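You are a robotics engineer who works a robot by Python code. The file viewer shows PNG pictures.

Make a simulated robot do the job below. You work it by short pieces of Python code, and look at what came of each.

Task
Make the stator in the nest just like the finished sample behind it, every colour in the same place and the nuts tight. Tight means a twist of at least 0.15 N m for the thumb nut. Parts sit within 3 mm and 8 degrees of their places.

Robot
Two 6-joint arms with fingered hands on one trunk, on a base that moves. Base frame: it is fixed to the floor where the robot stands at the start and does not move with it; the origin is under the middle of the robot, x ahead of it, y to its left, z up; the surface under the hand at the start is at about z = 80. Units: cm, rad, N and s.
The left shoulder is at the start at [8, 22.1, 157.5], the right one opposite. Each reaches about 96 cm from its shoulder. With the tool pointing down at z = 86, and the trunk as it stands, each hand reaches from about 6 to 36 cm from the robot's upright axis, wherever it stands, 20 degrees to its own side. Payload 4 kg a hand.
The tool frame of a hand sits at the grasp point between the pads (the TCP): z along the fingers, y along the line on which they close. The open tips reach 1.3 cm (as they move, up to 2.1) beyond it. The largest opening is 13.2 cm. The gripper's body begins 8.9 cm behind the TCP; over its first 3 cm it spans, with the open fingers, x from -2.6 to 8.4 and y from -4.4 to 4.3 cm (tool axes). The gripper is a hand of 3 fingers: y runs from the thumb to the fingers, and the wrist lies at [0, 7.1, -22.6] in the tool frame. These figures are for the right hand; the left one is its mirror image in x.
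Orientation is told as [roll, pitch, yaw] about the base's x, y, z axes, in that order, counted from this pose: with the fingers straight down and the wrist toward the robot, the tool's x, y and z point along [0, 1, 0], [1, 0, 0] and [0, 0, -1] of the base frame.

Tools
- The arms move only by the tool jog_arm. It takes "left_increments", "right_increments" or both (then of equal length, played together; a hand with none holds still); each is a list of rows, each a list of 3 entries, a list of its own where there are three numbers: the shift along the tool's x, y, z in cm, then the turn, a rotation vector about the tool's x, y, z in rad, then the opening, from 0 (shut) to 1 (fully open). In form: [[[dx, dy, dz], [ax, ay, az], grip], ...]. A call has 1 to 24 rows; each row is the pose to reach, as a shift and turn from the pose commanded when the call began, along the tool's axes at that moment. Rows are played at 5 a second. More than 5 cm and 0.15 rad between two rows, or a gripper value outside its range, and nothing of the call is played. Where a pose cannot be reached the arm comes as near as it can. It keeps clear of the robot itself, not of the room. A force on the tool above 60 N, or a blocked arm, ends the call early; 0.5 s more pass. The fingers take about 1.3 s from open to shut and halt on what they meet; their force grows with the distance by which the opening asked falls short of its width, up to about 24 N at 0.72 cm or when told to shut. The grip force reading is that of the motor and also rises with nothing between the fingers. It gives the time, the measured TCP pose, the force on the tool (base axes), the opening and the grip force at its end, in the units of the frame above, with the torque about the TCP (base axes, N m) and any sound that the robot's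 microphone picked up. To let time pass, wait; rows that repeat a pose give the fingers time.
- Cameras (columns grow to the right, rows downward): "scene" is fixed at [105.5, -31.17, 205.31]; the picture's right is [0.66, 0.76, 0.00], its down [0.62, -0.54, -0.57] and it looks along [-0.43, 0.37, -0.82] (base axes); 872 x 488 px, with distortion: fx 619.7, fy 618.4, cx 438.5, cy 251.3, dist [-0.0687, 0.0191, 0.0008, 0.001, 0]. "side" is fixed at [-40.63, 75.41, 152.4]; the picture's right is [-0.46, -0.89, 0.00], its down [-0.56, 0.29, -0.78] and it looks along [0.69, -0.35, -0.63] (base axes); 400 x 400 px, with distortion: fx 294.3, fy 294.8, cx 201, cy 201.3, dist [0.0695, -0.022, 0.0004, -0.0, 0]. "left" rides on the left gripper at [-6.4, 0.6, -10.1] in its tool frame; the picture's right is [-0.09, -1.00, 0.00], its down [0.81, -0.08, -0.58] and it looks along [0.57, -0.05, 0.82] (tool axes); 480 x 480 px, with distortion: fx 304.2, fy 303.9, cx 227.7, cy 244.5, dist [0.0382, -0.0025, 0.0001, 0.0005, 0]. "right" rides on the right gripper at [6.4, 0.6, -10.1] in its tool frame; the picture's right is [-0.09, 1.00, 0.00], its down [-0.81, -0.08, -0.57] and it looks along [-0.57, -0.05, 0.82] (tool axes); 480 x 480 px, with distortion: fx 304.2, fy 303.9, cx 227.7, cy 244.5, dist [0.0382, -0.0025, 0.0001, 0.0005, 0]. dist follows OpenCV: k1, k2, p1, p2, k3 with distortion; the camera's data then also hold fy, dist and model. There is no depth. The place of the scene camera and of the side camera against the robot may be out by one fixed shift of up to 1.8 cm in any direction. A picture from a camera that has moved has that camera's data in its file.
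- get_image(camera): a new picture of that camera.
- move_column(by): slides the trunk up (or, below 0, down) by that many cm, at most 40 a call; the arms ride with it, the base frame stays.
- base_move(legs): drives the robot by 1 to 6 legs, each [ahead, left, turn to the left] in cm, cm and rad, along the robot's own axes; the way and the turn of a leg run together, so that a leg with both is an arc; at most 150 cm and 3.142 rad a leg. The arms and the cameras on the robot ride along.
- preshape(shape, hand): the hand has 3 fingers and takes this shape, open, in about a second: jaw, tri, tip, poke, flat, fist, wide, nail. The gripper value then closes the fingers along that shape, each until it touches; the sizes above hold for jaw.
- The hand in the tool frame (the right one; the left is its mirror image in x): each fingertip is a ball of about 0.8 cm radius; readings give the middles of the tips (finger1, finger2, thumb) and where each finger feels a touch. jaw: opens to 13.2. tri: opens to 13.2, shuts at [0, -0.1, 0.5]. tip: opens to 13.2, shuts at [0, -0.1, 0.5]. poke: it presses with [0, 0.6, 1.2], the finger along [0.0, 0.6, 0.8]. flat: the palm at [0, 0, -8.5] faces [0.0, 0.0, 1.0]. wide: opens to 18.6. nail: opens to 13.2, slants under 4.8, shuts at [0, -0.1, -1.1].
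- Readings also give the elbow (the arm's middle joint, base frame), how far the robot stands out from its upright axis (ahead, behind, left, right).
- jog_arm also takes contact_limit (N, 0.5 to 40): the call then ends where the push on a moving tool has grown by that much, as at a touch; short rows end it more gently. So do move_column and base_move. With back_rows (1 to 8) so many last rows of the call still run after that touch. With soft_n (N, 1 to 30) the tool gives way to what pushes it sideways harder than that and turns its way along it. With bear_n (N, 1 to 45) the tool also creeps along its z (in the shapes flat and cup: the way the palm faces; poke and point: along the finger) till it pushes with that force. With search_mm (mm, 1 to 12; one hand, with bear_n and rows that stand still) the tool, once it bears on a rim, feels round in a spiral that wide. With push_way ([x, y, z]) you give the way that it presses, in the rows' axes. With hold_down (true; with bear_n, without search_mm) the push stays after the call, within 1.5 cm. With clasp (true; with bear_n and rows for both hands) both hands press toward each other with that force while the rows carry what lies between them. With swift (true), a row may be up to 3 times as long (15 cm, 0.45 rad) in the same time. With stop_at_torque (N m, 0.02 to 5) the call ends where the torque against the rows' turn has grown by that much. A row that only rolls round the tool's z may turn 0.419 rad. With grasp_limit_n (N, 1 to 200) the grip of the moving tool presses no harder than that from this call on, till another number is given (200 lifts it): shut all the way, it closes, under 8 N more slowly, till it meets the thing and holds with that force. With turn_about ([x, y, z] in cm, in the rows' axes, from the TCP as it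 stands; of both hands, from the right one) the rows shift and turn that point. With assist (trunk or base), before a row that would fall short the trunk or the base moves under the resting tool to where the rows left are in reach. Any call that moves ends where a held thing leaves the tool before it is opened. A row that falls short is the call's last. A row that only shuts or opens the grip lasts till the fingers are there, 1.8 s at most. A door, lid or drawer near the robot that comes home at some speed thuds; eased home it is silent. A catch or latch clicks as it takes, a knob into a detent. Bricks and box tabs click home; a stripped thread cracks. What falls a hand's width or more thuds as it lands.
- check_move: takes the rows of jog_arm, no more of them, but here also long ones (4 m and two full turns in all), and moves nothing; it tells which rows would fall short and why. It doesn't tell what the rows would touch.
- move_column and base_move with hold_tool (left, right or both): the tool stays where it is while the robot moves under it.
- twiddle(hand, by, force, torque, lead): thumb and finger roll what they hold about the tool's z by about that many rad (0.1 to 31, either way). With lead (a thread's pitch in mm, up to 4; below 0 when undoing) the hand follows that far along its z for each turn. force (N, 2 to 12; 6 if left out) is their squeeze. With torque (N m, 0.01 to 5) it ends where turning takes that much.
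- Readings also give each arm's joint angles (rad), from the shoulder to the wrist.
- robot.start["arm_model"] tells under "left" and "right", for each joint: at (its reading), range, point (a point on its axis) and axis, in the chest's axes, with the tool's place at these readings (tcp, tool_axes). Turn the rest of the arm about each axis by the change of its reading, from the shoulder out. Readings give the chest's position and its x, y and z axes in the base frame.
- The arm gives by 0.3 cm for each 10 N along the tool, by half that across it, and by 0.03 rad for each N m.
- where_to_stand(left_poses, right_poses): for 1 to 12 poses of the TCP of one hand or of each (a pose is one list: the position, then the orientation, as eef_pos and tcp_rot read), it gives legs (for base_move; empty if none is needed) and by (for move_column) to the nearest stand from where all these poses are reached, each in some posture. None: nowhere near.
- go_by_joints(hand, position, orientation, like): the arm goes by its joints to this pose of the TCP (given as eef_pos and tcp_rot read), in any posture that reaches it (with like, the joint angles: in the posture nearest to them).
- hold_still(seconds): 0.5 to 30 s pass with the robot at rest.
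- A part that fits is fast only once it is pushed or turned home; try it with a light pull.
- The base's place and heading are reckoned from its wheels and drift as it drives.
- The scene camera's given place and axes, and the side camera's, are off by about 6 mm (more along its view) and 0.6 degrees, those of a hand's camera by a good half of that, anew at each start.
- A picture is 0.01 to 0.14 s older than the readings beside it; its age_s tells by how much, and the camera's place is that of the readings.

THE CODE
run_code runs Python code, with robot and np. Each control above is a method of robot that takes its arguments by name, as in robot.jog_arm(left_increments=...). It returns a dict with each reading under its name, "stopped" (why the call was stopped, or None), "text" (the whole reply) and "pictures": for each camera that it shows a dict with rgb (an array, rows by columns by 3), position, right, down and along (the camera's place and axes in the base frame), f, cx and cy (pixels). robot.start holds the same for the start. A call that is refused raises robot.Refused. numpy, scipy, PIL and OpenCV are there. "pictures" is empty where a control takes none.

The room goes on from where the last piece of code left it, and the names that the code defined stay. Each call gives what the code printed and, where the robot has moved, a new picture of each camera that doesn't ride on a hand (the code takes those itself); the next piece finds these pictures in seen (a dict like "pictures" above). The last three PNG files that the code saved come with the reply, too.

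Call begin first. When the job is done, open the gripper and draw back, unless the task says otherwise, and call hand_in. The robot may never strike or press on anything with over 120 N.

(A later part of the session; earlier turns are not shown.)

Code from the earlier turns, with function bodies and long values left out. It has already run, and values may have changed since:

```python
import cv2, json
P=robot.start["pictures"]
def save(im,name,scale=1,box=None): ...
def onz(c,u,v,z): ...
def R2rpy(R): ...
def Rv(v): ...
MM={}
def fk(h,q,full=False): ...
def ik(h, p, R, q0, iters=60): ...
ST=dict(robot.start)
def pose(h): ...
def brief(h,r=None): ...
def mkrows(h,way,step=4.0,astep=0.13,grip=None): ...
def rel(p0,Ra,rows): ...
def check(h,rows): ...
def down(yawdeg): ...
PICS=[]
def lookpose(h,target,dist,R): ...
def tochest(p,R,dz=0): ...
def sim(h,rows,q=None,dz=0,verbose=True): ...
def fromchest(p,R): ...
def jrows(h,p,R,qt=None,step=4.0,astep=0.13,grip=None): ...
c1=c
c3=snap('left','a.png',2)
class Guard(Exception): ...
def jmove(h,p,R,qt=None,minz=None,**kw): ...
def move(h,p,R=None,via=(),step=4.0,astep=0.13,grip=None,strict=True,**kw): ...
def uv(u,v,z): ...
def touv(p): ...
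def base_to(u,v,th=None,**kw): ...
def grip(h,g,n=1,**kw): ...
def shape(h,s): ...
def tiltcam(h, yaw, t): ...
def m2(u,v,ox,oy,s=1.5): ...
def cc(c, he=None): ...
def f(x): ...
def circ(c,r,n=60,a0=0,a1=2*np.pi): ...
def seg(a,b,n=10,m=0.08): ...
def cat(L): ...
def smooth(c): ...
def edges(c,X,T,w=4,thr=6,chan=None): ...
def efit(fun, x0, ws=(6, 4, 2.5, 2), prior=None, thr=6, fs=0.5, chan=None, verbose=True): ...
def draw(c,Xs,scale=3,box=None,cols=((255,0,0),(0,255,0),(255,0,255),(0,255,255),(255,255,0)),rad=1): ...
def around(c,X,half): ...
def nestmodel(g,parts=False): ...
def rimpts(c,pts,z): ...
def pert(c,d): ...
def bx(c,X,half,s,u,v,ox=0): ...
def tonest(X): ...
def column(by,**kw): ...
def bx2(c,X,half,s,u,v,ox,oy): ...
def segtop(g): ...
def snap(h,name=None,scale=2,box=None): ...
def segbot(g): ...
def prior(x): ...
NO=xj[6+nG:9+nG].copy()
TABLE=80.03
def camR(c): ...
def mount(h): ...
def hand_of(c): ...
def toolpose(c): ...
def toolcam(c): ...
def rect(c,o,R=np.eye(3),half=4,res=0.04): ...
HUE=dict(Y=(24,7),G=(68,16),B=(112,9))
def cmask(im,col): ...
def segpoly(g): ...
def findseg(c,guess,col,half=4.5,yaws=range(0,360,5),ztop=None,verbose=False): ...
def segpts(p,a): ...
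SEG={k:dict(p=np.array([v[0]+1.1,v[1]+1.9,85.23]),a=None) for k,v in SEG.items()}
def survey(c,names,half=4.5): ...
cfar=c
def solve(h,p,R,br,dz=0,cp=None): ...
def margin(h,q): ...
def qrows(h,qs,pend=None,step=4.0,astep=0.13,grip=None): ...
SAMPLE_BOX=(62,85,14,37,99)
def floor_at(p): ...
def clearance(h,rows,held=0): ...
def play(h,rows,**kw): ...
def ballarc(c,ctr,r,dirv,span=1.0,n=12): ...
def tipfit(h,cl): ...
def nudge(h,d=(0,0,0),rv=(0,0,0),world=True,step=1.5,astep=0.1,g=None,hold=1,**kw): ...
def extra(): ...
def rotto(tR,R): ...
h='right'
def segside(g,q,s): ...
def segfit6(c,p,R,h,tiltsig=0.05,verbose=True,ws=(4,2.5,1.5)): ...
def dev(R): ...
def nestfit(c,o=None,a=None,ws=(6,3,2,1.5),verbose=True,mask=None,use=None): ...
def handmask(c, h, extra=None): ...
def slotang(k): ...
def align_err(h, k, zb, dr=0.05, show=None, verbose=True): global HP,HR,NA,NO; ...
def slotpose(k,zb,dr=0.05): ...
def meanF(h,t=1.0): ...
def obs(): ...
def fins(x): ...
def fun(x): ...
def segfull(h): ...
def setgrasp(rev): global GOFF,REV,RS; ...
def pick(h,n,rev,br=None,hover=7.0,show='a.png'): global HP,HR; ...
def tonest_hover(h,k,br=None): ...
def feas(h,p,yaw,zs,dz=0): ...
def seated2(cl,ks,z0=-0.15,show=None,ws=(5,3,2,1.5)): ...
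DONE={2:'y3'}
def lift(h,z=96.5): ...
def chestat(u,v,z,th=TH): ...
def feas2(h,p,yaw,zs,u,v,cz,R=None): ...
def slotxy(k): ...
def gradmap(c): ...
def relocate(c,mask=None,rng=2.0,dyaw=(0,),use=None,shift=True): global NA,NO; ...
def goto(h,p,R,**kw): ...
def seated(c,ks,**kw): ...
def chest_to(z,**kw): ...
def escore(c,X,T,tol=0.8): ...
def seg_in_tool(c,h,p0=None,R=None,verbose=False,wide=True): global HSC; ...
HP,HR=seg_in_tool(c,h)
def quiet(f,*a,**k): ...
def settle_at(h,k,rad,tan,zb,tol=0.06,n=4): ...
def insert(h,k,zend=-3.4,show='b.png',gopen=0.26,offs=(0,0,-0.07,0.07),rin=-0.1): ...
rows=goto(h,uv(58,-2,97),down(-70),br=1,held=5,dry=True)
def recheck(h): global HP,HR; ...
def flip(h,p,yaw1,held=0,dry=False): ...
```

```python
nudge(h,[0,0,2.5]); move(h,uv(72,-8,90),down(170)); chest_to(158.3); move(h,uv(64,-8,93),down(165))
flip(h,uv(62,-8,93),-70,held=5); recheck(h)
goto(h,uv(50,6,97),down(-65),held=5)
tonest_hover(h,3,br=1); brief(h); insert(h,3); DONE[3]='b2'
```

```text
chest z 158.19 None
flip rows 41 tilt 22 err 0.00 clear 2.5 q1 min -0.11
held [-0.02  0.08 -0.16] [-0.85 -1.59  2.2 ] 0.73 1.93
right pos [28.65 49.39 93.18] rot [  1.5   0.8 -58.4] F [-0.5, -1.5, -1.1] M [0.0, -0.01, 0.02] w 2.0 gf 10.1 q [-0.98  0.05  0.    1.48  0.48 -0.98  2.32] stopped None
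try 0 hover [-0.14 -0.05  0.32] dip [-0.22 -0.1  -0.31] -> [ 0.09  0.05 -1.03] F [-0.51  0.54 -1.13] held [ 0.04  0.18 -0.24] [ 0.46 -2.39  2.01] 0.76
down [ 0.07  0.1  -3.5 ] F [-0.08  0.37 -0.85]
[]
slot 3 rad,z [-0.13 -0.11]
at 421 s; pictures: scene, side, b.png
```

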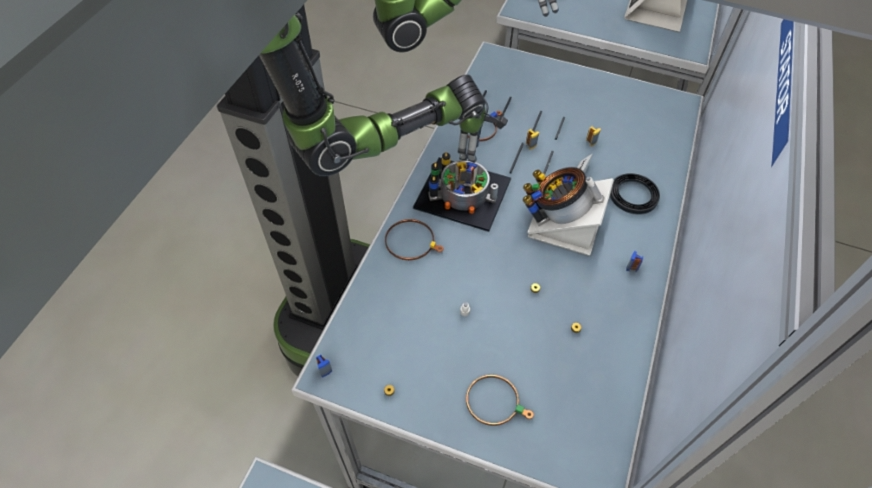

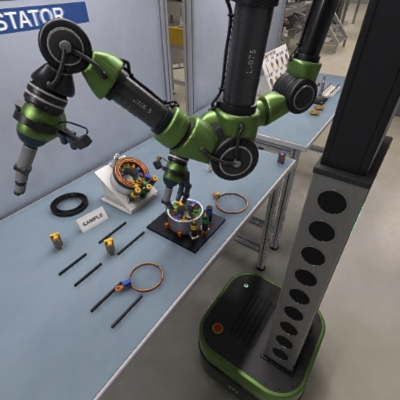

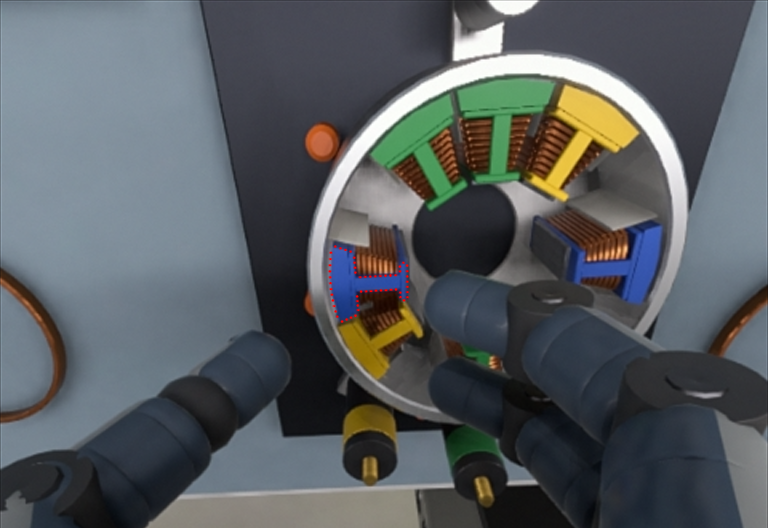

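```python
lift(h,99)
ims=[]
c0r=dict(P['right']); c0r['id']=-1; c0r['cam']='right'
for c_,n in ((c0r,'b4'),(c3,'b1'),(PICS[0],'y1'),(PICS[0],'y2')):
    ims+=survey(c_,[n])
save(np.hstack(ims),'a.png')
for (u,v,cz) in [(3,14,152),(8,18,152),(10,24,152)]:
    print((u,v,cz),'b4',[feas2(h,SEG['b4']['p'],np.degrees(SEG['b4']['a'])+r_,(85,92),u,v,cz) for r_ in (0,180)],{k:feas2(h,slotxy(k),y,(88,96.5),u,v,cz) for k,y in ((4,-91),(10,-91))})
for (u,v,cz) in [(20,24,140),(20,30,140),(20,36,140),(20,40,138)]:
    print((u,v,cz),'b1',[feas2(h,SEG['b1']['p'],np.degrees(SEG['b1']['a'])+r_,(85,92),u,v,cz) for r_ in (0,180)])
for (u,v,cz) in [(12,44,152),(14,52,150),(12,60,150)]:
    print((u,v,cz),{n:[feas2(h,SEG[n]['p'],np.degrees(SEG[n]['a'])+r_,(85,92),u,v,cz) for r_ in (0,180)] for n in ('y1','y2')},{k:feas2(h,slotxy(k),y,(88,96.5),u,v,cz) for k,y in ((1,179),(8,149),(8.0001,-31),(10,-91),(4,89))})
```

```text
b4 [ 48.67 -11.52  85.23] [ 37.51 -33.09] 353 0.75
b1 [74.78 60.68 85.23] [94.55 18.3 ] 205 0.72
y1 [29.56 70.88 85.23] [59.46 48.6 ] 359 0.68
y2 [39.76 85.22 85.23] [75.22 56.45] 4 0.74
(3, 14, 152) b4 [{}, {1: 0.06}] {4: {1: 0.26}, 10: {1: 0.31}}
(8, 18, 152) b4 [{}, {1: 0.21}] {4: {1: 0.24}, 10: {1: 0.32}}
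(10, 24, 152) b4 [{}, {1: 0.33}] {4: {1: 0.32}, 10: {1: 0.21}}
(20, 24, 140) b1 [{-1: 0.25}, {}]
(20, 30, 140) b1 [{-1: 0.13}, {}]
(20, 36, 140) b1 [{-1: 0.02}, {}]
(20, 40, 138) b1 [{}, {}]
(12, 44, 152) {'y1': [{1: 0.08}, {-1: 0.59}], 'y2': [{}, {}]} {1: {-1: -0.0}, 8: {-1: 0.19}, 8.0001: {}, 10: {1: 0.08}, 4: {}}
(14, 52, 150) {'y1': [{}, {-1: 0.46}], 'y2': [{}, {-1: 0.39}]} {1: {-1: -0.12}, 8: {-1: 0.12}, 8.0001: {}, 10: {1: 0.12}, 4: {}}
(12, 60, 150) {'y1': [{}, {-1: 0.4}], 'y2': [{}, {-1: 0.55}]} {1: {-1: -0.03}, 8: {-1: 0.21}, 8.0001: {}, 10: {1: 0.05}, 4: {}}
at 423 s; pictures: scene, side, a.png
```

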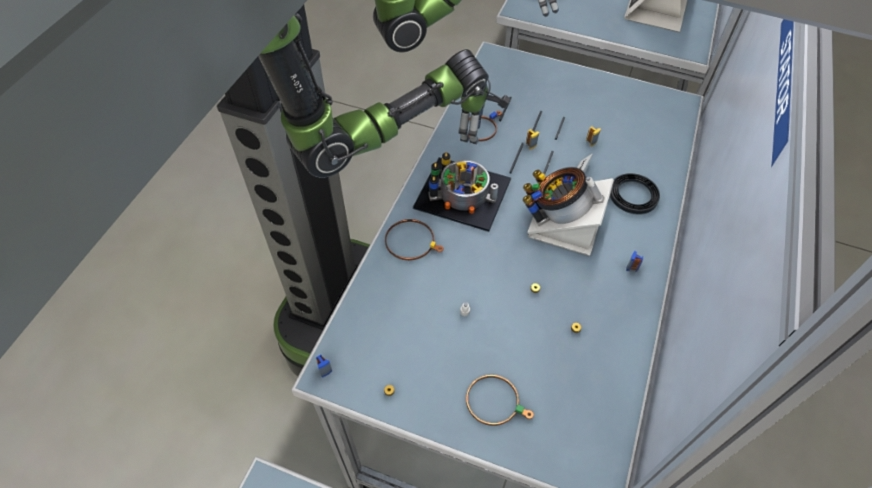

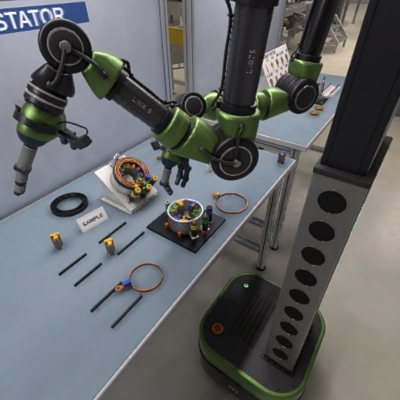

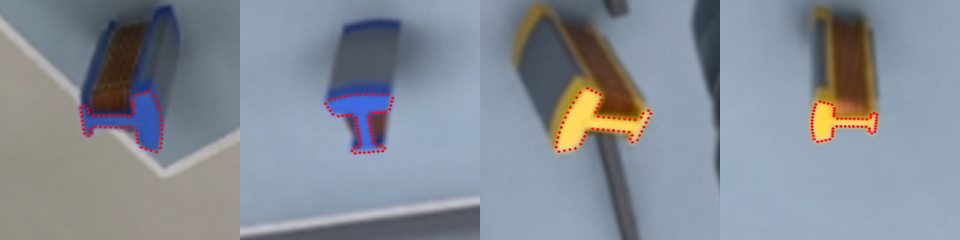

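```python
def refind(h,yaw,t=20,d=24,br=None,show=None,use=None):
    R=tiltcam(h,yaw,t); goto(h,lookpose(h,NO,d,R),R,br=br,grip=None) if False else goto(h,lookpose(h,NO,d,R),R,br=br)
    c=cc(snap(h)); Xn=relocate(c,handmask(c,h),dyaw=(-0.015,0,0.015),use=use)
    if show: save(draw(c,[Xn],2,(60,60,400,400),rad=0.8),show)
    return c
goto(h,uv(56,-4,101),down(-90)); base_to(10,24); chest_to(153)
refind(h,-85)
goto(h,uv(46,-14,97),down(-140))
pick(h,'b4',True,br=1,hover=6)
```

```text
base uv [ 9.57 24.42] hd 28.4 None
chest z 153.05 None
fit n=276 inl=0.88 med=0.19
nest moved [-0.14 -0.19 -0.12] yaw 0.16
Traceback (most recent call last):
  File "code62", line 10, in <module>
    pick(h,'b4',True,br=1,hover=6)
    ~~~~^^^^^^^^^^^^^^^^^^^^^^^^^^
  File "code42", line 29, in pick
    save(draw(c,[segpts(p,a)],2),show); raise Guard('segment not where expected %s %.0f %.2f'%(p,np.degrees(a),sc))
                                        ^^^^^^^^^^^^^^^^^^^^^^^^^^^^^^^^^^^^^^^^^^^^^^^^^^^^^^^^^^^^^^^^^^^^^^^^^^^
Guard: segment not where expected [ 48.81 -11.26  85.23] 355 0.46
at 436 s; pictures: scene, side, a.png
```

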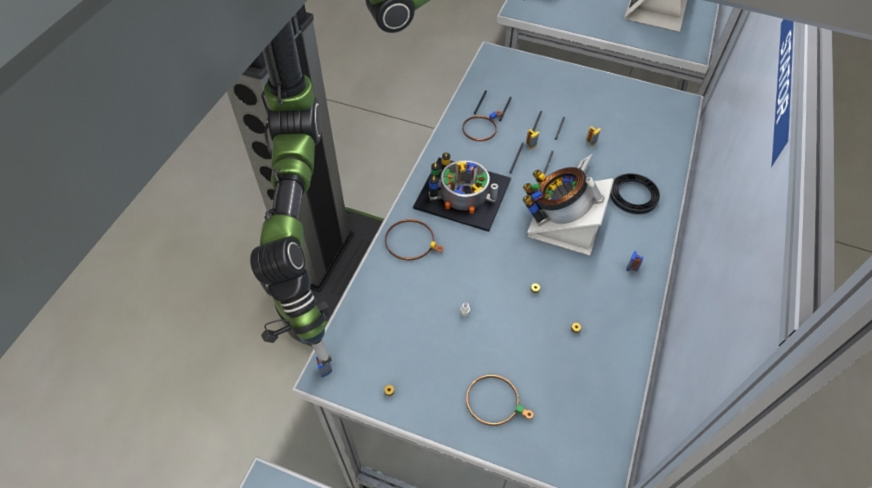

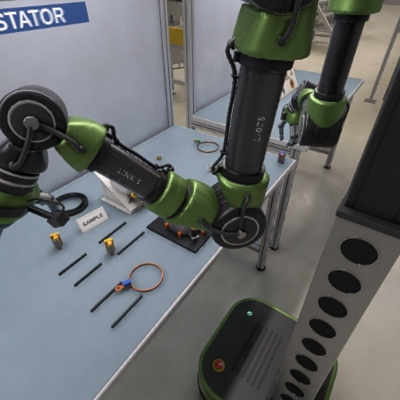

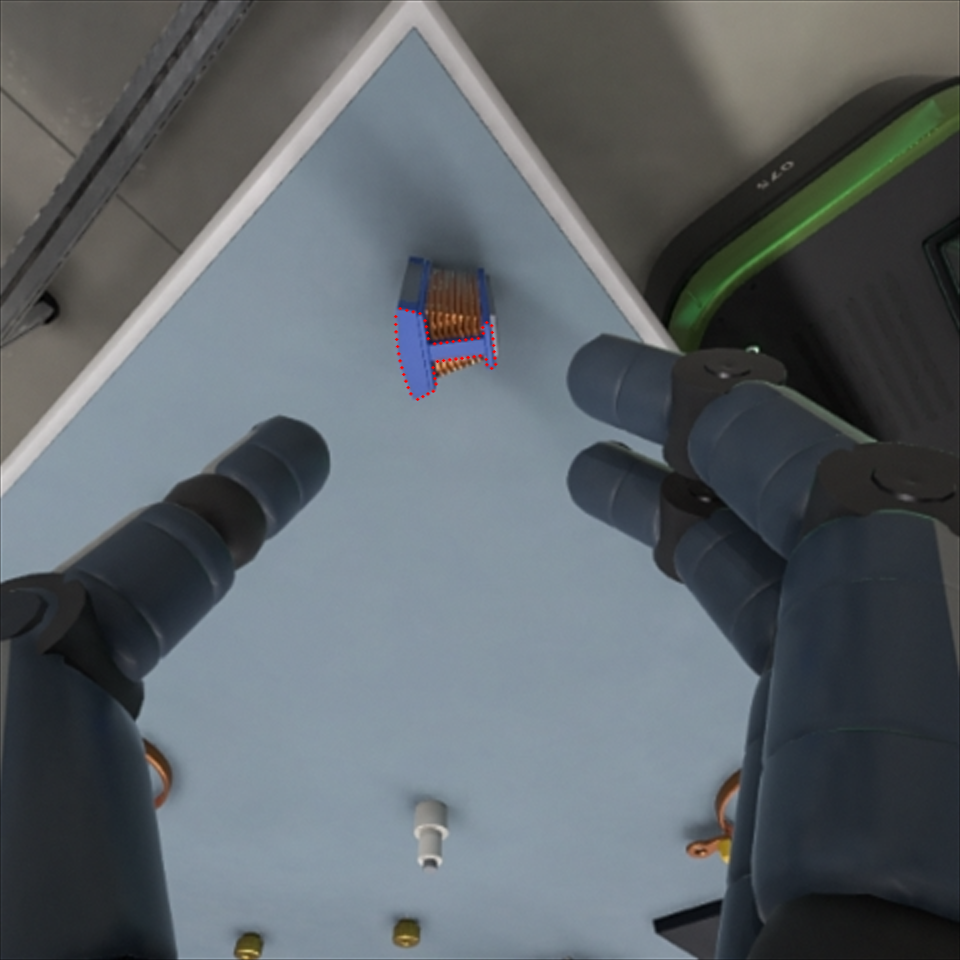

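```python
def cmask(im,col):
    hsv=cv2.cvtColor(im,cv2.COLOR_RGB2HSV).astype(float); h0,w=HUE[col]
    return (np.clip(1.5-np.abs(hsv[...,0]-h0)/w,0,1)*np.clip((hsv[...,1]-(90 if col=='B' else 60))/25,0,1)*np.clip((hsv[...,2]-45)/30,0,1)).astype(np.float32)
pick(h,'b4',True,br=1,hover=5)
lift(h,95); goto(h,uv(48,-8,97),down(-125),held=5)
tonest_hover(h,4,br=1); brief(h); insert(h,4,rin=-0.05); DONE[4]='b4'
```

```text
before [-0.06 -0.16 -0.02] [ 0.35 -0.05  0.41]
before [ 0.01 -0.02 -0.17] [ 0.27 -0.04  0.51]
held [-0.06  0.18 -0.16] [2.36 0.74 2.17] w 2.16 gf 10.0 ['right_touch: [[0.56, 1.57, 0.47], [-0.66, 1.66, 0.5], [0.09, -0.99, 0.44]]']
right pos [31.23 49.65 92.88] rot [ -0.7  -2.5 -88.6] F [-0.2, -0.8, -1.2] M [0.02, 0.03, 0.01] w 1.9 gf 10.2 q [-0.61 -0.03  0.    1.72  0.34 -1.12  2.59] stopped None
try 0 hover [-0.1   0.06  0.32] dip [-0.25 -0.07 -0.32] -> [ 0.09 -0.03 -0.35] F [-0.87 -0.16 -0.55] touch held [ 0.01  0.1  -0.15] [-1.25 -1.3   2.54] 0.78
try 1 hover [-0.12  0.02  0.32] dip [-0.09 -0.06 -0.35] -> [ 0.12 -0.11 -0.91] F [-1.01 -0.05 -0.73] held [ 0.03  0.17 -0.2 ] [ 0.32 -0.56  2.95] 0.75
down [-0.01  0.02 -3.4 ] F [ 0.15  0.6  -1.33]
[]
slot 4 rad,z [ 0.07 -0.07]
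at 470 s; pictures: scene, side, a.png, b.png
```

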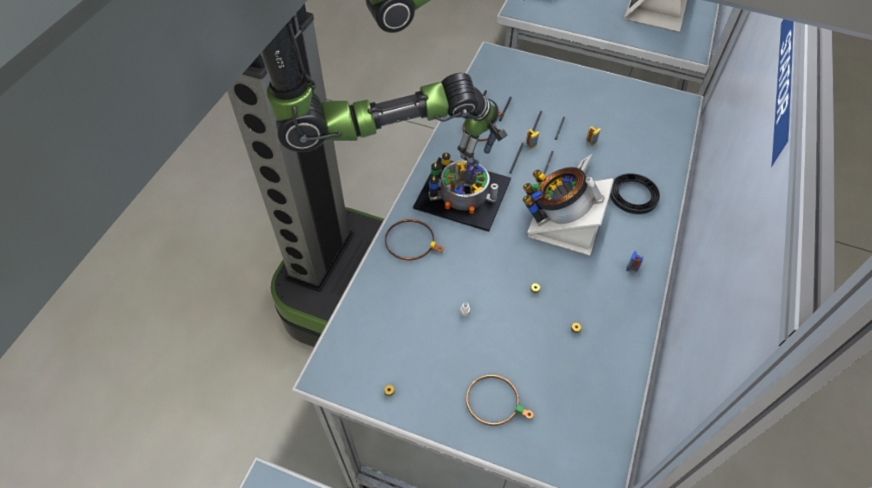

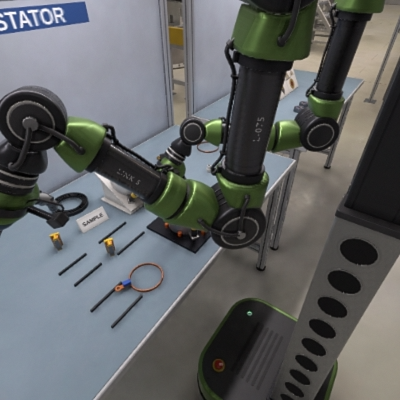

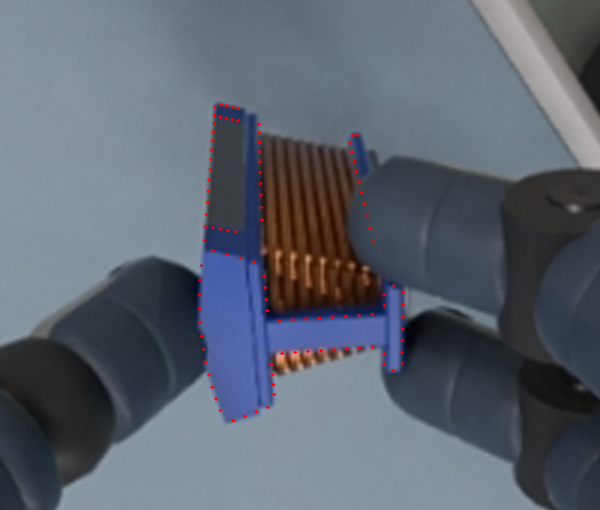

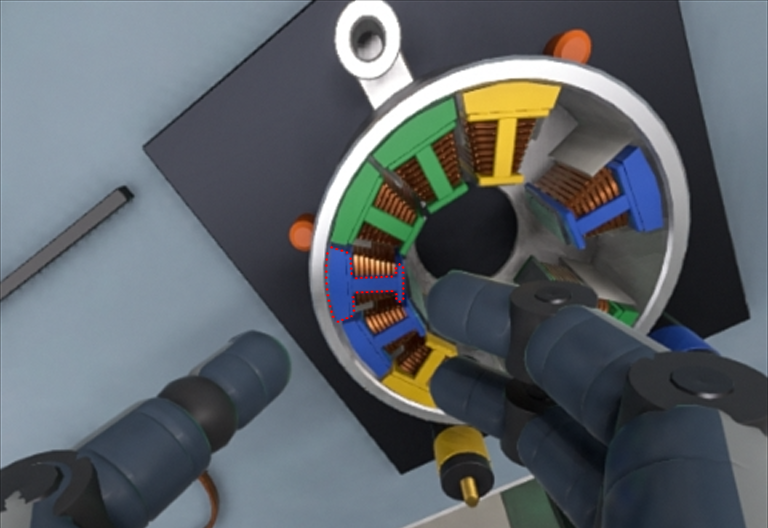

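```python
lift(h,98)
def armclear(h,q,cp=None,CA=None):
    _,_,pts,_=fk(h,q,True)
    if cp is None: pts=np.array([fromchest(p_,np.eye(3))[0] for p_ in pts])
    else: pts=pts@CA.T+cp
    el,wr=pts[2],pts[4]; m=1e9
    for s_ in np.linspace(0,1,12):
        q_=el+(wr-el)*s_
        for dx,dy in ((0,0),(4,0),(-4,0),(0,4),(0,-4)): m=min(m,q_[2]-7-floor_at(q_+[dx,dy,0]))
    return round(m,1)
def feas3(h,p,yaw,zs,u,v,cz,R=None):
    cp,CA=chestat(u,v,cz); out={}
    for br in (1,-1):
        qs=[solve(h,None,None,br,cp=(CA.T@(np.array([p[0],p[1],z])-cp),CA.T@(down(yaw) if R is None else R))) for z in zs]
        if all(q is not None for q in qs): out[int(np.sign(qs[0][6]))]=(round(float(min(margin(h,q) for q in qs)),2),float(min(armclear(h,q,cp,CA) for q in qs)))
    return out
for st in [(10,24,153),(10,24,148),(14,28,151),(18,34,152),(20,34,147),(20,38,148),(20,42,148)]:
    print(st,{n:feas3(h,SEG[n]['p'],np.degrees(SEG[n]['a']),(85,90.5),*st) for n in ('y1','y2')},{k:feas2(h,slotxy(k),y,(88,96.5),*st) for k,y in ((1,179),(8,-31),(10,-91))})
for st in [(20,24,140),(20,20,138),(22,20,141)]: print(st,feas3(h,SEG['b1']['p'],205,(85,90.5),*st))
```

```text
(10, 24, 153) {'y1': {}, 'y2': {}} {1: {-1: 0.34}, 8: {1: 0.17}, 10: {1: 0.21}}
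(10, 24, 148) {'y1': {}, 'y2': {}} {1: {-1: 0.23}, 8: {1: 0.06}, 10: {1: 0.21}}
(14, 28, 151) {'y1': {}, 'y2': {}} {1: {-1: 0.25}, 8: {1: 0.07}, 10: {1: 0.07}}
(18, 34, 152) {'y1': {1: (0.25, 14.5)}, 'y2': {}} {1: {-1: 0.06}, 8: {1: 0.0}, 10: {1: -0.1}}
(20, 34, 147) {'y1': {1: (0.13, 12.6)}, 'y2': {}} {1: {-1: 0.03}, 8: {}, 10: {1: -0.16}}
(20, 38, 148) {'y1': {1: (0.09, 12.5)}, 'y2': {}} {1: {-1: -0.07}, 8: {}, 10: {1: -0.17}}
(20, 42, 148) {'y1': {1: (0.03, 12.7)}, 'y2': {}} {1: {-1: -0.15}, 8: {}, 10: {1: -0.15}}
(20, 24, 140) {-1: (0.26, 1.6)}
(20, 20, 138) {-1: (0.33, 1.6)}
(22, 20, 141) {-1: (0.35, 1.6)}
at 471 s; pictures: scene, side
```

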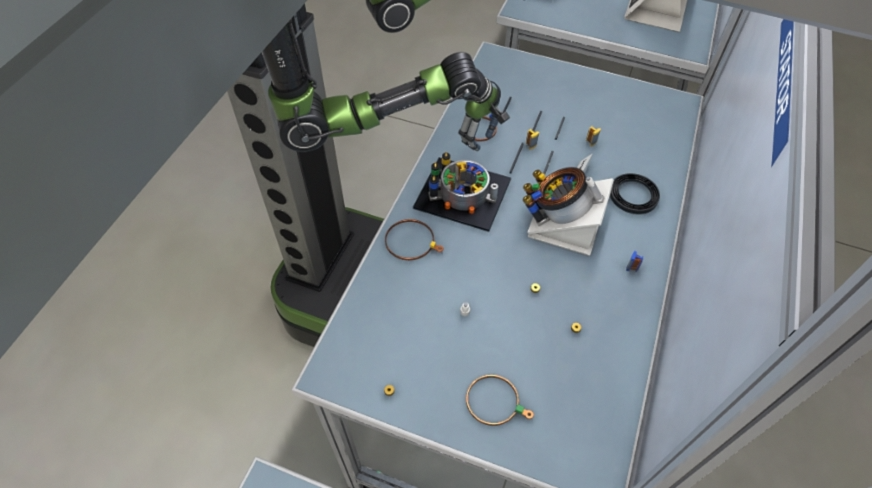

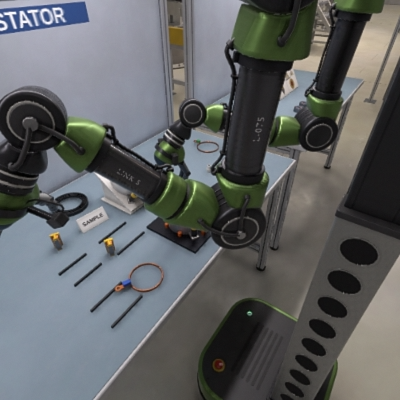

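```python
goto(h,uv(44,24,100),down(-40)); base_to(18,34)
print(touv(pose(h)[0]))
goto(h,uv(54,44,95),down(-10))
pick(h,'y1',False,br=1,hover=5.5)
```

```text
base uv [18.  33.9] hd 28.5 None
[ 52.15  33.69 100.17]
before [ 0.02  0.07 -0.28] [ 0.52 -0.28  0.09]
before [ 0.04  0.03 -0.19] [ 0.48 -0.35  0.13]
held [ 0.05  0.25 -0.19] [ 1.88 -0.52 -0.13] w 2.27 gf 9.9 ['right_touch: [[1.07, 1.35, 0.51], [-1.11, 1.51, 0.49], [0.01, -1.25, 0.43]]']
at 486 s; pictures: scene, side, a.png
```

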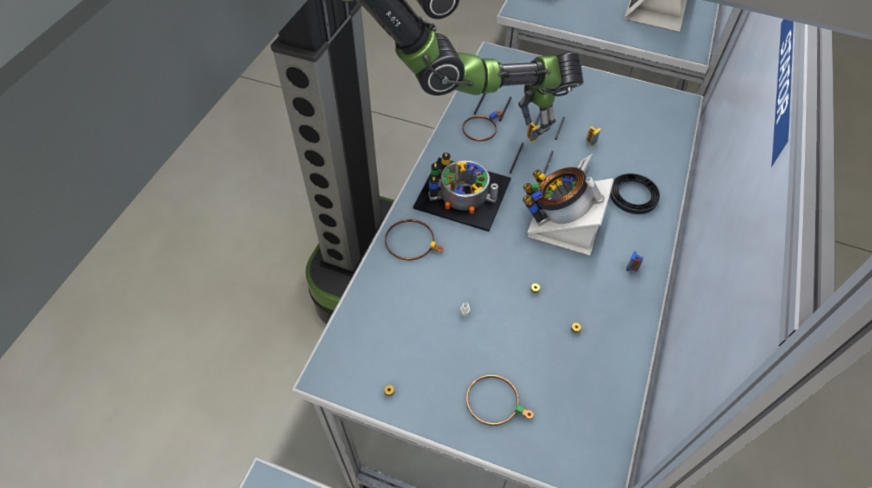

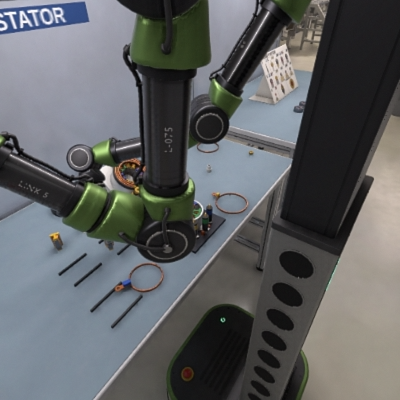

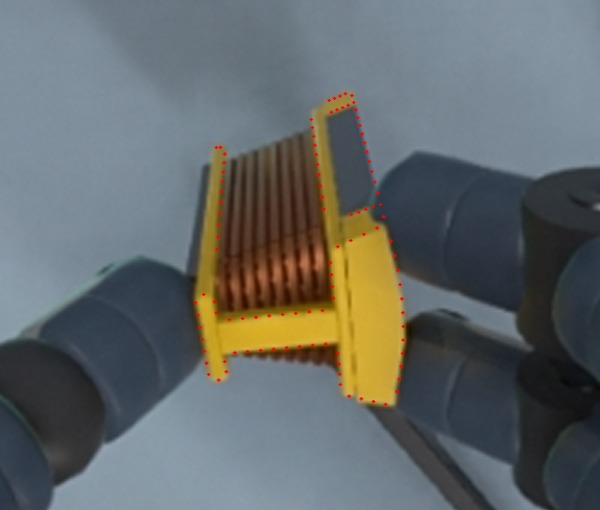

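```python
nudge(h,[0,0,4]); chest_to(158.3); move(h,uv(54,36,98),down(-35)); base_to(8,24)
goto(h,uv(52,2,96),down(-70),held=5); move(h,uv(52,0,93),down(-70))
flip(h,uv(52,0,93),160,held=5); recheck(h)
goto(h,uv(48,10,97),down(175),held=5)
p,R=slotpose(1,4.6); goto(h,p,R,br=-1,held=5,minclear=0.8)
c=cc(snap(h)); Xn=relocate(c,handmask(c,h,segfull(h)[0]@HR.T+HP),rng=1.25,use=(0,1,3,4,5,6,7))
save(draw(c,[Xn],2,(0,0,480,400),rad=0.8),'a.png')
```

```text
chest z 158.46 None
base uv [ 8.24 24.46] hd 28.5 None
flip rows 40 tilt 22 err 0.00 clear 2.5 q1 min -0.17
held [ 0.1   0.14 -0.23] [-0.46 -0.99  0.03] 0.77 2.37
fit n=219 inl=0.83 med=0.36
nest moved [-0.03 -0.05 -0.2 ] yaw 0.08
at 508 s; pictures: scene, side, a.png
```

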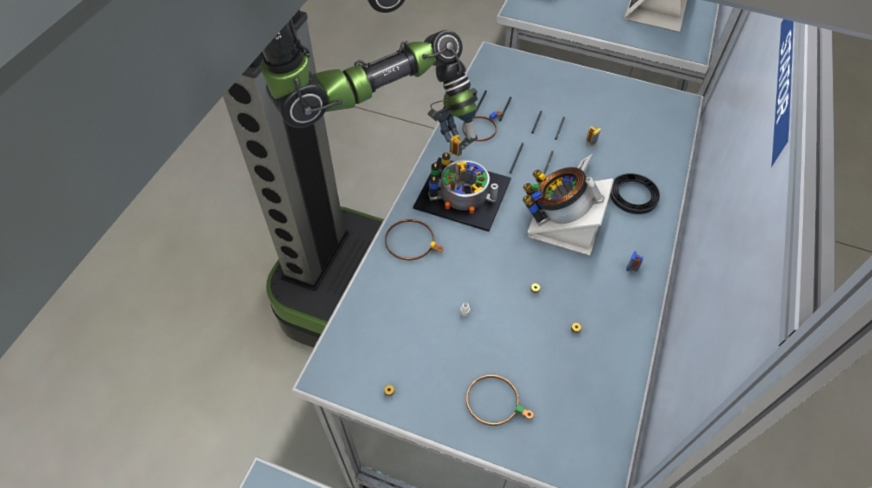

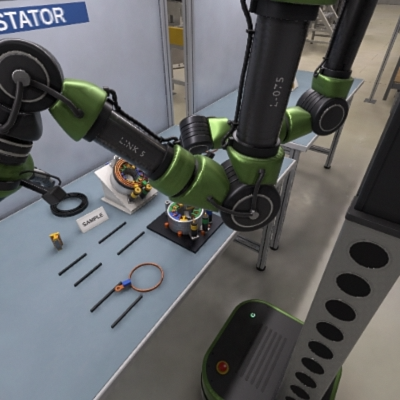

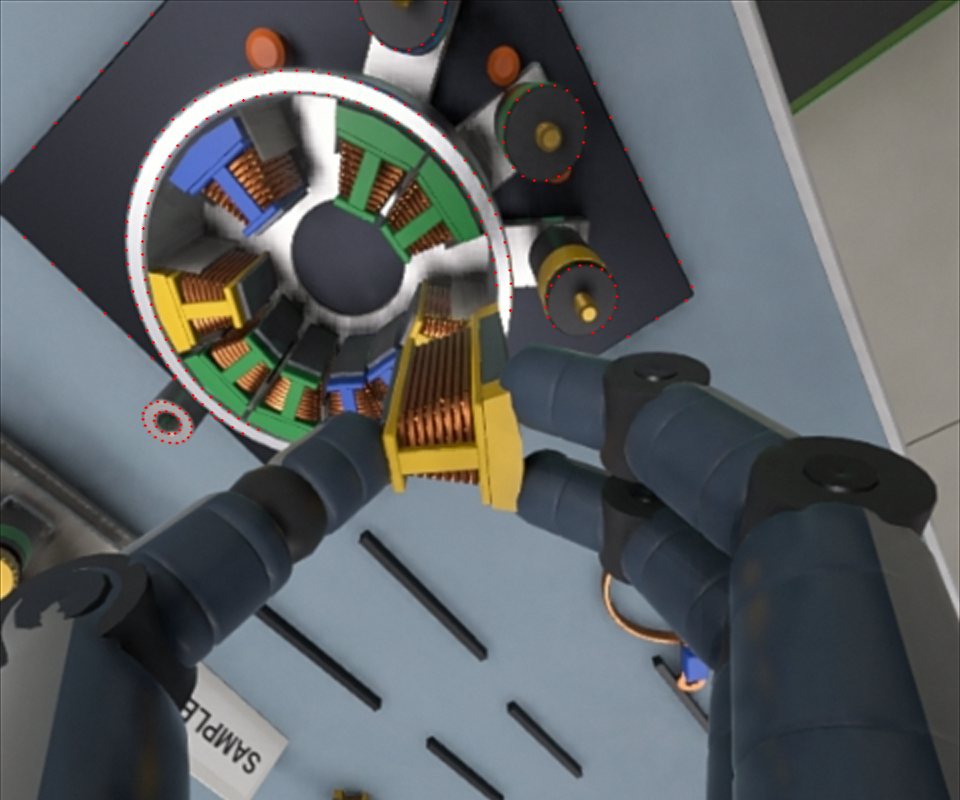

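```python
p,R=slotpose(1,1.2); move(h,p,R); insert(h,1,zend=-2.4,gopen=0.25,rin=-0.05); DONE[1]='y1'
```

```text
try 0 hover [-0.05 -0.02  0.32] dip [ 0.02 -0.01 -0.31] -> [ 0.03 -0.05 -1.03] F [ 0.09 -0.   -1.5 ] held [ 0.09  0.13 -0.23] [-0.2  -0.93  0.  ] 0.78
down [-0.1   0.13 -2.35] F [-0.03 -0.92 -1.17]
[]
slot 1 rad,z [ 0.01 -0.02]
at 519 s; pictures: scene, side, b.png
```

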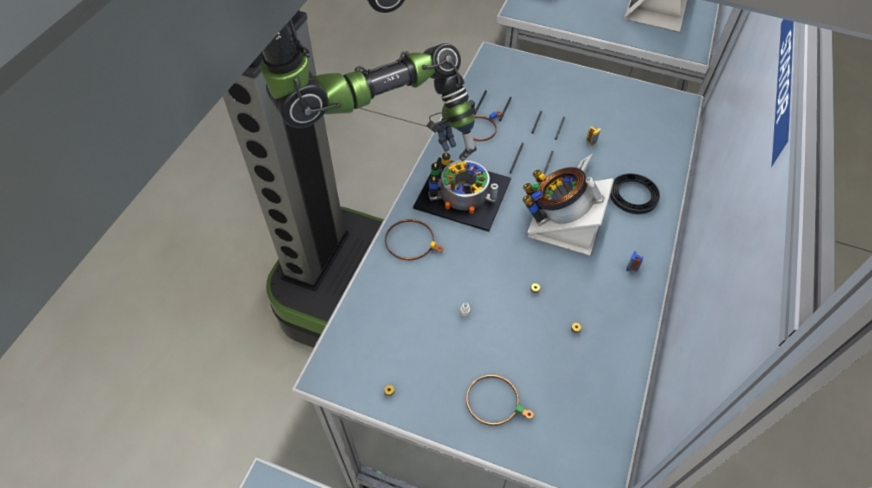

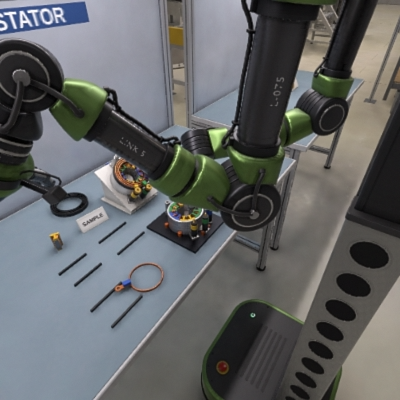

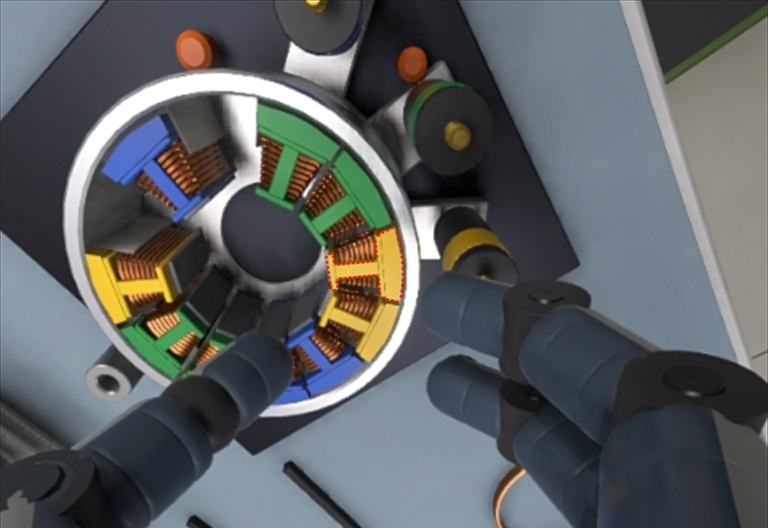

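```python
lift(h,98); goto(h,uv(44,20,106),down(170))
print(feas3(h,SEG['y2']['p'],184,(85,91),17,46,149),feas2(h,slotxy(8),149,(88,96.5),6,40,155))
base_to(17,46); chest_to(149); print(touv(pose(h)[0]))
goto(h,uv(64,54,95),down(184))
pick(h,'y2',True,br=-1,hover=5.5)
```

```text
{-1: (0.39, 15.1)} {-1: 0.37}
base uv [17.29 46.67] hd 28.0 None
chest z 149.18 None
[53.04 42.06 97.11]
before [-0.05 -0.08 -0.12] [0.01 0.17 0.26]
held [-0.07  0.05 -0.09] [1.73 0.31 1.89] w 2.04 gf 9.9 ['right_touch: [[0.66, 1.35, 0.47], [-0.76, 1.64, 0.5], [0.03, -1.23, 0.41]]']
at 537 s; pictures: scene, side, a.png
```

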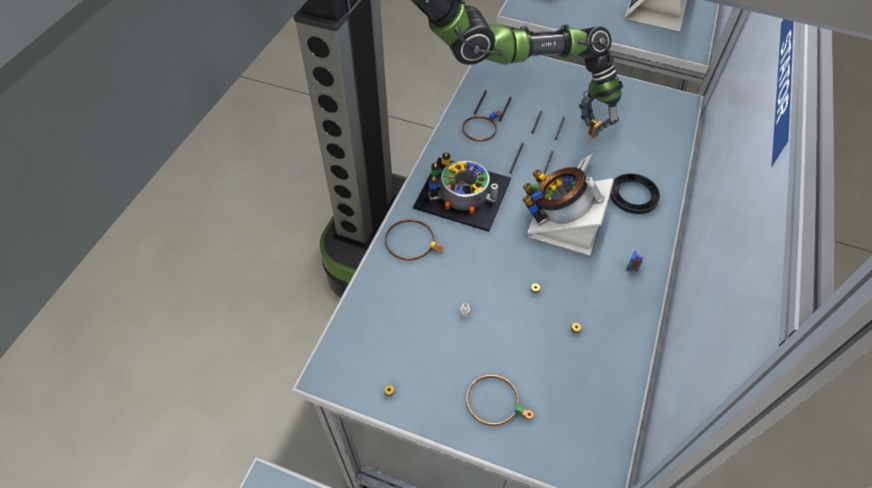

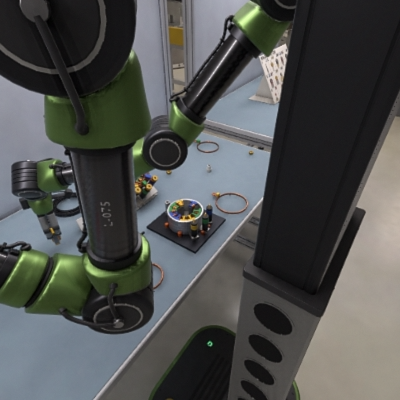

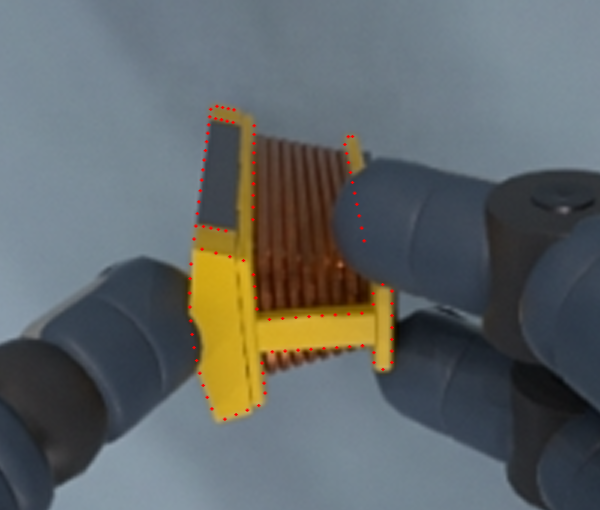

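```python
chest_to(155); move(h,uv(60,50,97),down(170)); base_to(6,38)
p,R=slotpose(8,4.6); goto(h,p,R,br=-1,held=5,minclear=0.8); recheck(h)
c=cc(snap(h)); Xn=relocate(c,handmask(c,h,segfull(h)[0]@HR.T+HP),rng=1.25,use=(0,1,3,4,5,6,7))
save(draw(c,[Xn],1.6,(0,0,480,400),rad=0.8),'a.png')
p,R=slotpose(8,1.2); move(h,p,R); insert(h,8,rin=-0.05); DONE[8]='y2'
```

```text
chest z 154.91 None
base uv [ 5.56 38.18] hd 27.7 None
held [-0.11  0.01 -0.01] [ 1.14 -0.34  1.59] 0.72 2.03
fit n=160 inl=0.79 med=0.35
nest moved [-0.18  0.08  0.23] yaw -0.13
try 0 hover [-0.03  0.03  0.4 ] dip [-0.16 -0.23 -0.17] -> [ 0.11  0.08 -1.08] F [-0.33  0.55 -1.35] held [-0.07  0.01 -0.05] [ 1.35 -1.43  1.76] 0.7
down [ 0.22  0.14 -3.23] F [ 0.5   0.84 -0.7 ]
[]
slot 8 rad,z [ 0.08 -0.1 ]
at 558 s; pictures: scene, side, a.png, b.png
```

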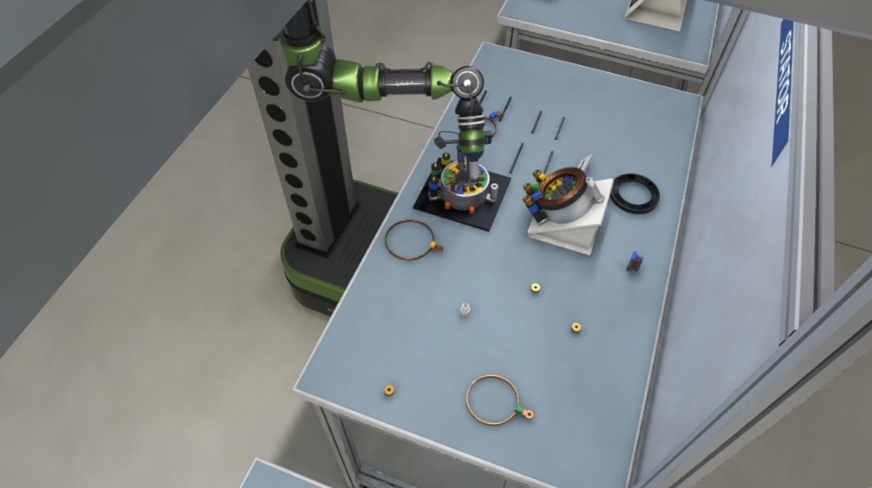

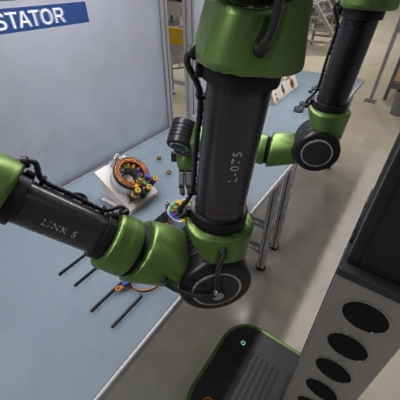

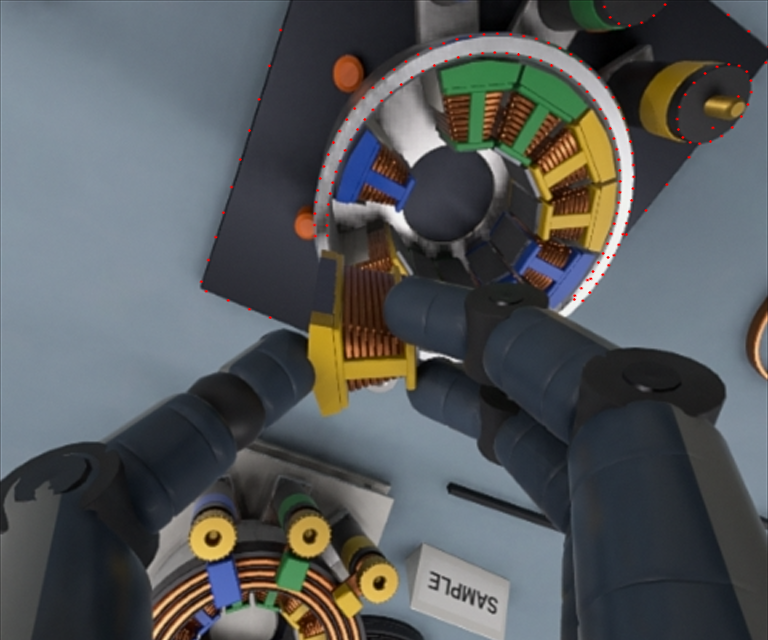

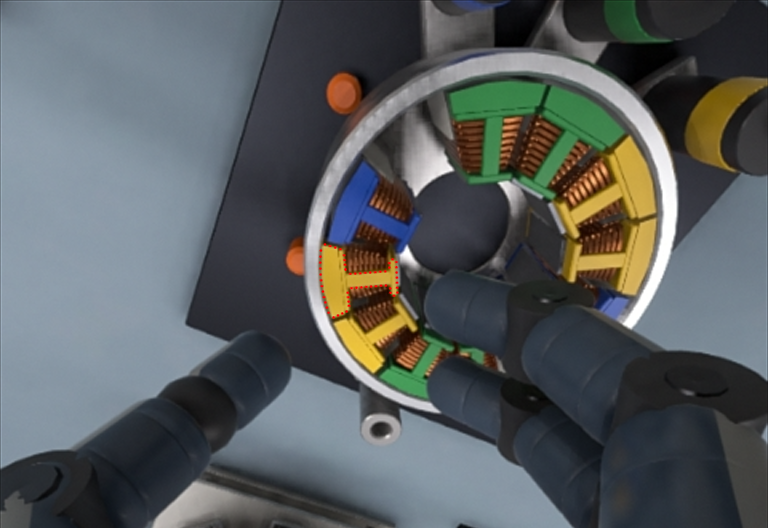

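```python
lift(h,98); goto(h,uv(48,14,108),down(190))
base_to(6,18); print(touv(pose(h)[0])); base_to(22,18); chest_to(140.5); print(touv(pose(h)[0]),touv(pose('left')[0]),ST['left_elbow'],ST['right_elbow'])
goto(h,uv(88,0,93),down(198)); goto(h,uv(94,8,91.5),down(203)); brief(h)
pick(h,'b1',False,br=-1,hover=5)
```

```text
base uv [ 6.61 17.9 ] hd 28.3 None
[ 48.62  -5.68 108.04]
base uv [21.54 18.39] hd 28.0 None
chest z 140.76 None
[63.72 -5.55 93.63] [ 59.41  66.63 101.99] [7.68, 51.27, 103.01] [24.03, 8.34, 103.26]
Traceback (most recent call last):
  File "code70", line 4, in <module>
    goto(h,uv(88,0,93),down(198)); goto(h,uv(94,8,91.5),down(203)); brief(h)
                                   ~~~~^^^^^^^^^^^^^^^^^^^^^^^^^^^
  File "code51", line 5, in goto
    try: return _goto(h,p,R,**kw)
                ~~~~~^^^^^^^^^^^^
  File "code30", line 60, in goto
    if cl<minclear: raise Guard('clearance %.1f'%cl)
                    ^^^^^^^^^^^^^^^^^^^^^^^^^^^^^^^^
Guard: clearance -104.5
at 570 s; pictures: scene, side
```

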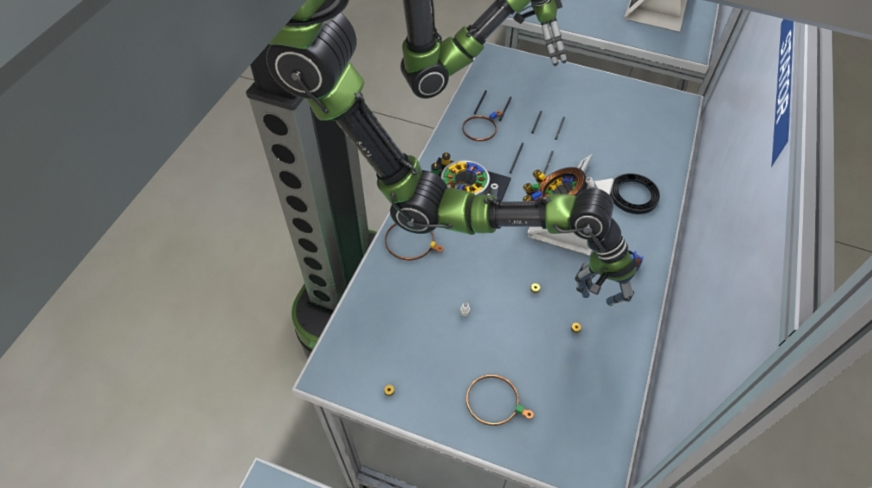

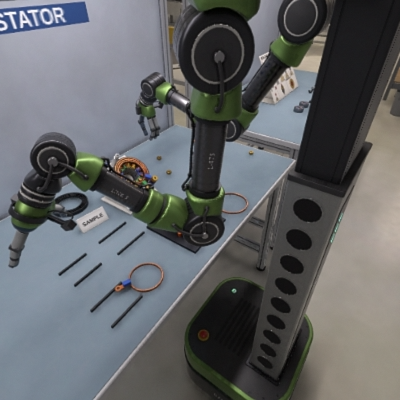

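```python
for px in [(230/1.5,3),(38/1.5,328/1.5)]: print('edge',touv(onz(cfar,*px,80)))
for px in [(75/2,690/2),(810/2,722/2)]: print('edge c1',touv(onz(c1,*px,80)))
# wall: blue sign's corners in the scene and side cameras
S1=snap('scene')
save(np.hstack([cv2.resize(S1['rgb'][0:400,560:872],None,fx=2,fy=2,interpolation=cv2.INTER_CUBIC),cv2.resize(P['side']['rgb'][0:270,0:270],(800,800),interpolation=cv2.INTER_CUBIC)]),'a.png')
```

```text
edge [104.05 -19.36  80.  ]
edge [103.85   6.77  80.  ]
edge c1 [104.13  -6.68  80.  ]
edge c1 [102.83  60.56  80.  ]
at 570 s; pictures: a.png
```

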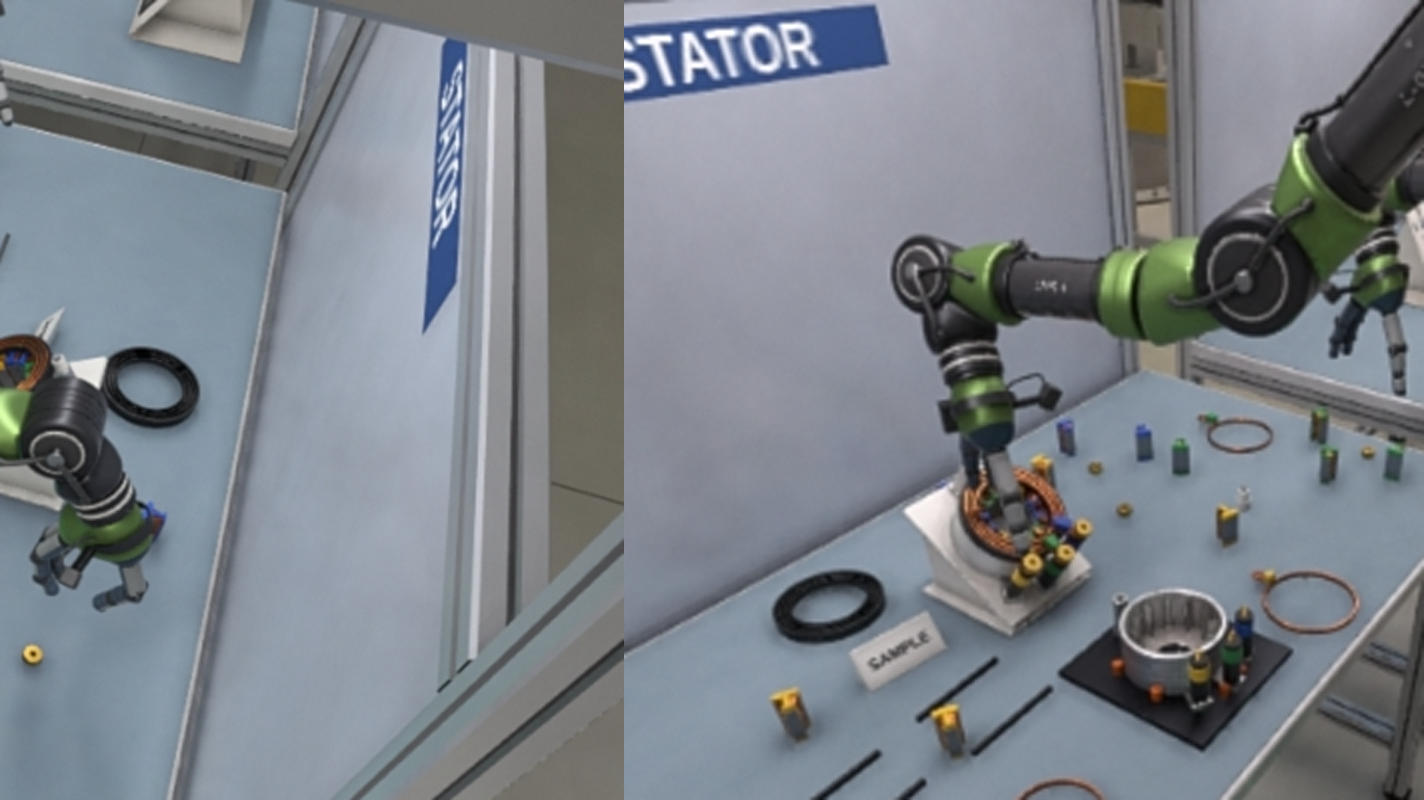

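```python
def floor_at(p):
    u,v,_=touv(p); z=TABLE+5.4
    if 36<u<60 and 15<v<36: z=89.5
    if SAMPLE_BOX[0]<u<SAMPLE_BOX[1] and SAMPLE_BOX[2]<v<SAMPLE_BOX[3]: z=SAMPLE_BOX[4]
    if u>102.5: z=200
    return z
goto(h,uv(94,8,91.5),down(203)); brief(h)
move(h,SEG['b1']['p']+[0,0,5.5],down(205),contact_limit=6)
pick(h,'b1',False,br=-1,hover=5)
```

```text
right pos [79.1  51.26 91.34] rot [  -0.1    0.1 -157. ] F [-0.8, -1.1, 0.5] M [0.01, 0.03, -0.01] w 3.38 gf 0.1 q [-0.21  0.59  0.    1.16 -0.22 -1.08 -2.8 ] stopped None
before [ 0.01  0.02 -0.27] [0.1  0.01 0.08]
before [-0.02  0.1  -0.19] [0.14 0.04 0.06]
held [-0.06  0.1  -0.17] [1.41 0.34 0.05] w 2.36 gf 10.3 ['right_touch: [[1.15, 1.29, 0.48], [-1.18, 1.29, 0.5], [-0.03, -1.3, 0.35]]']
at 586 s; pictures: scene, side, a.png
```

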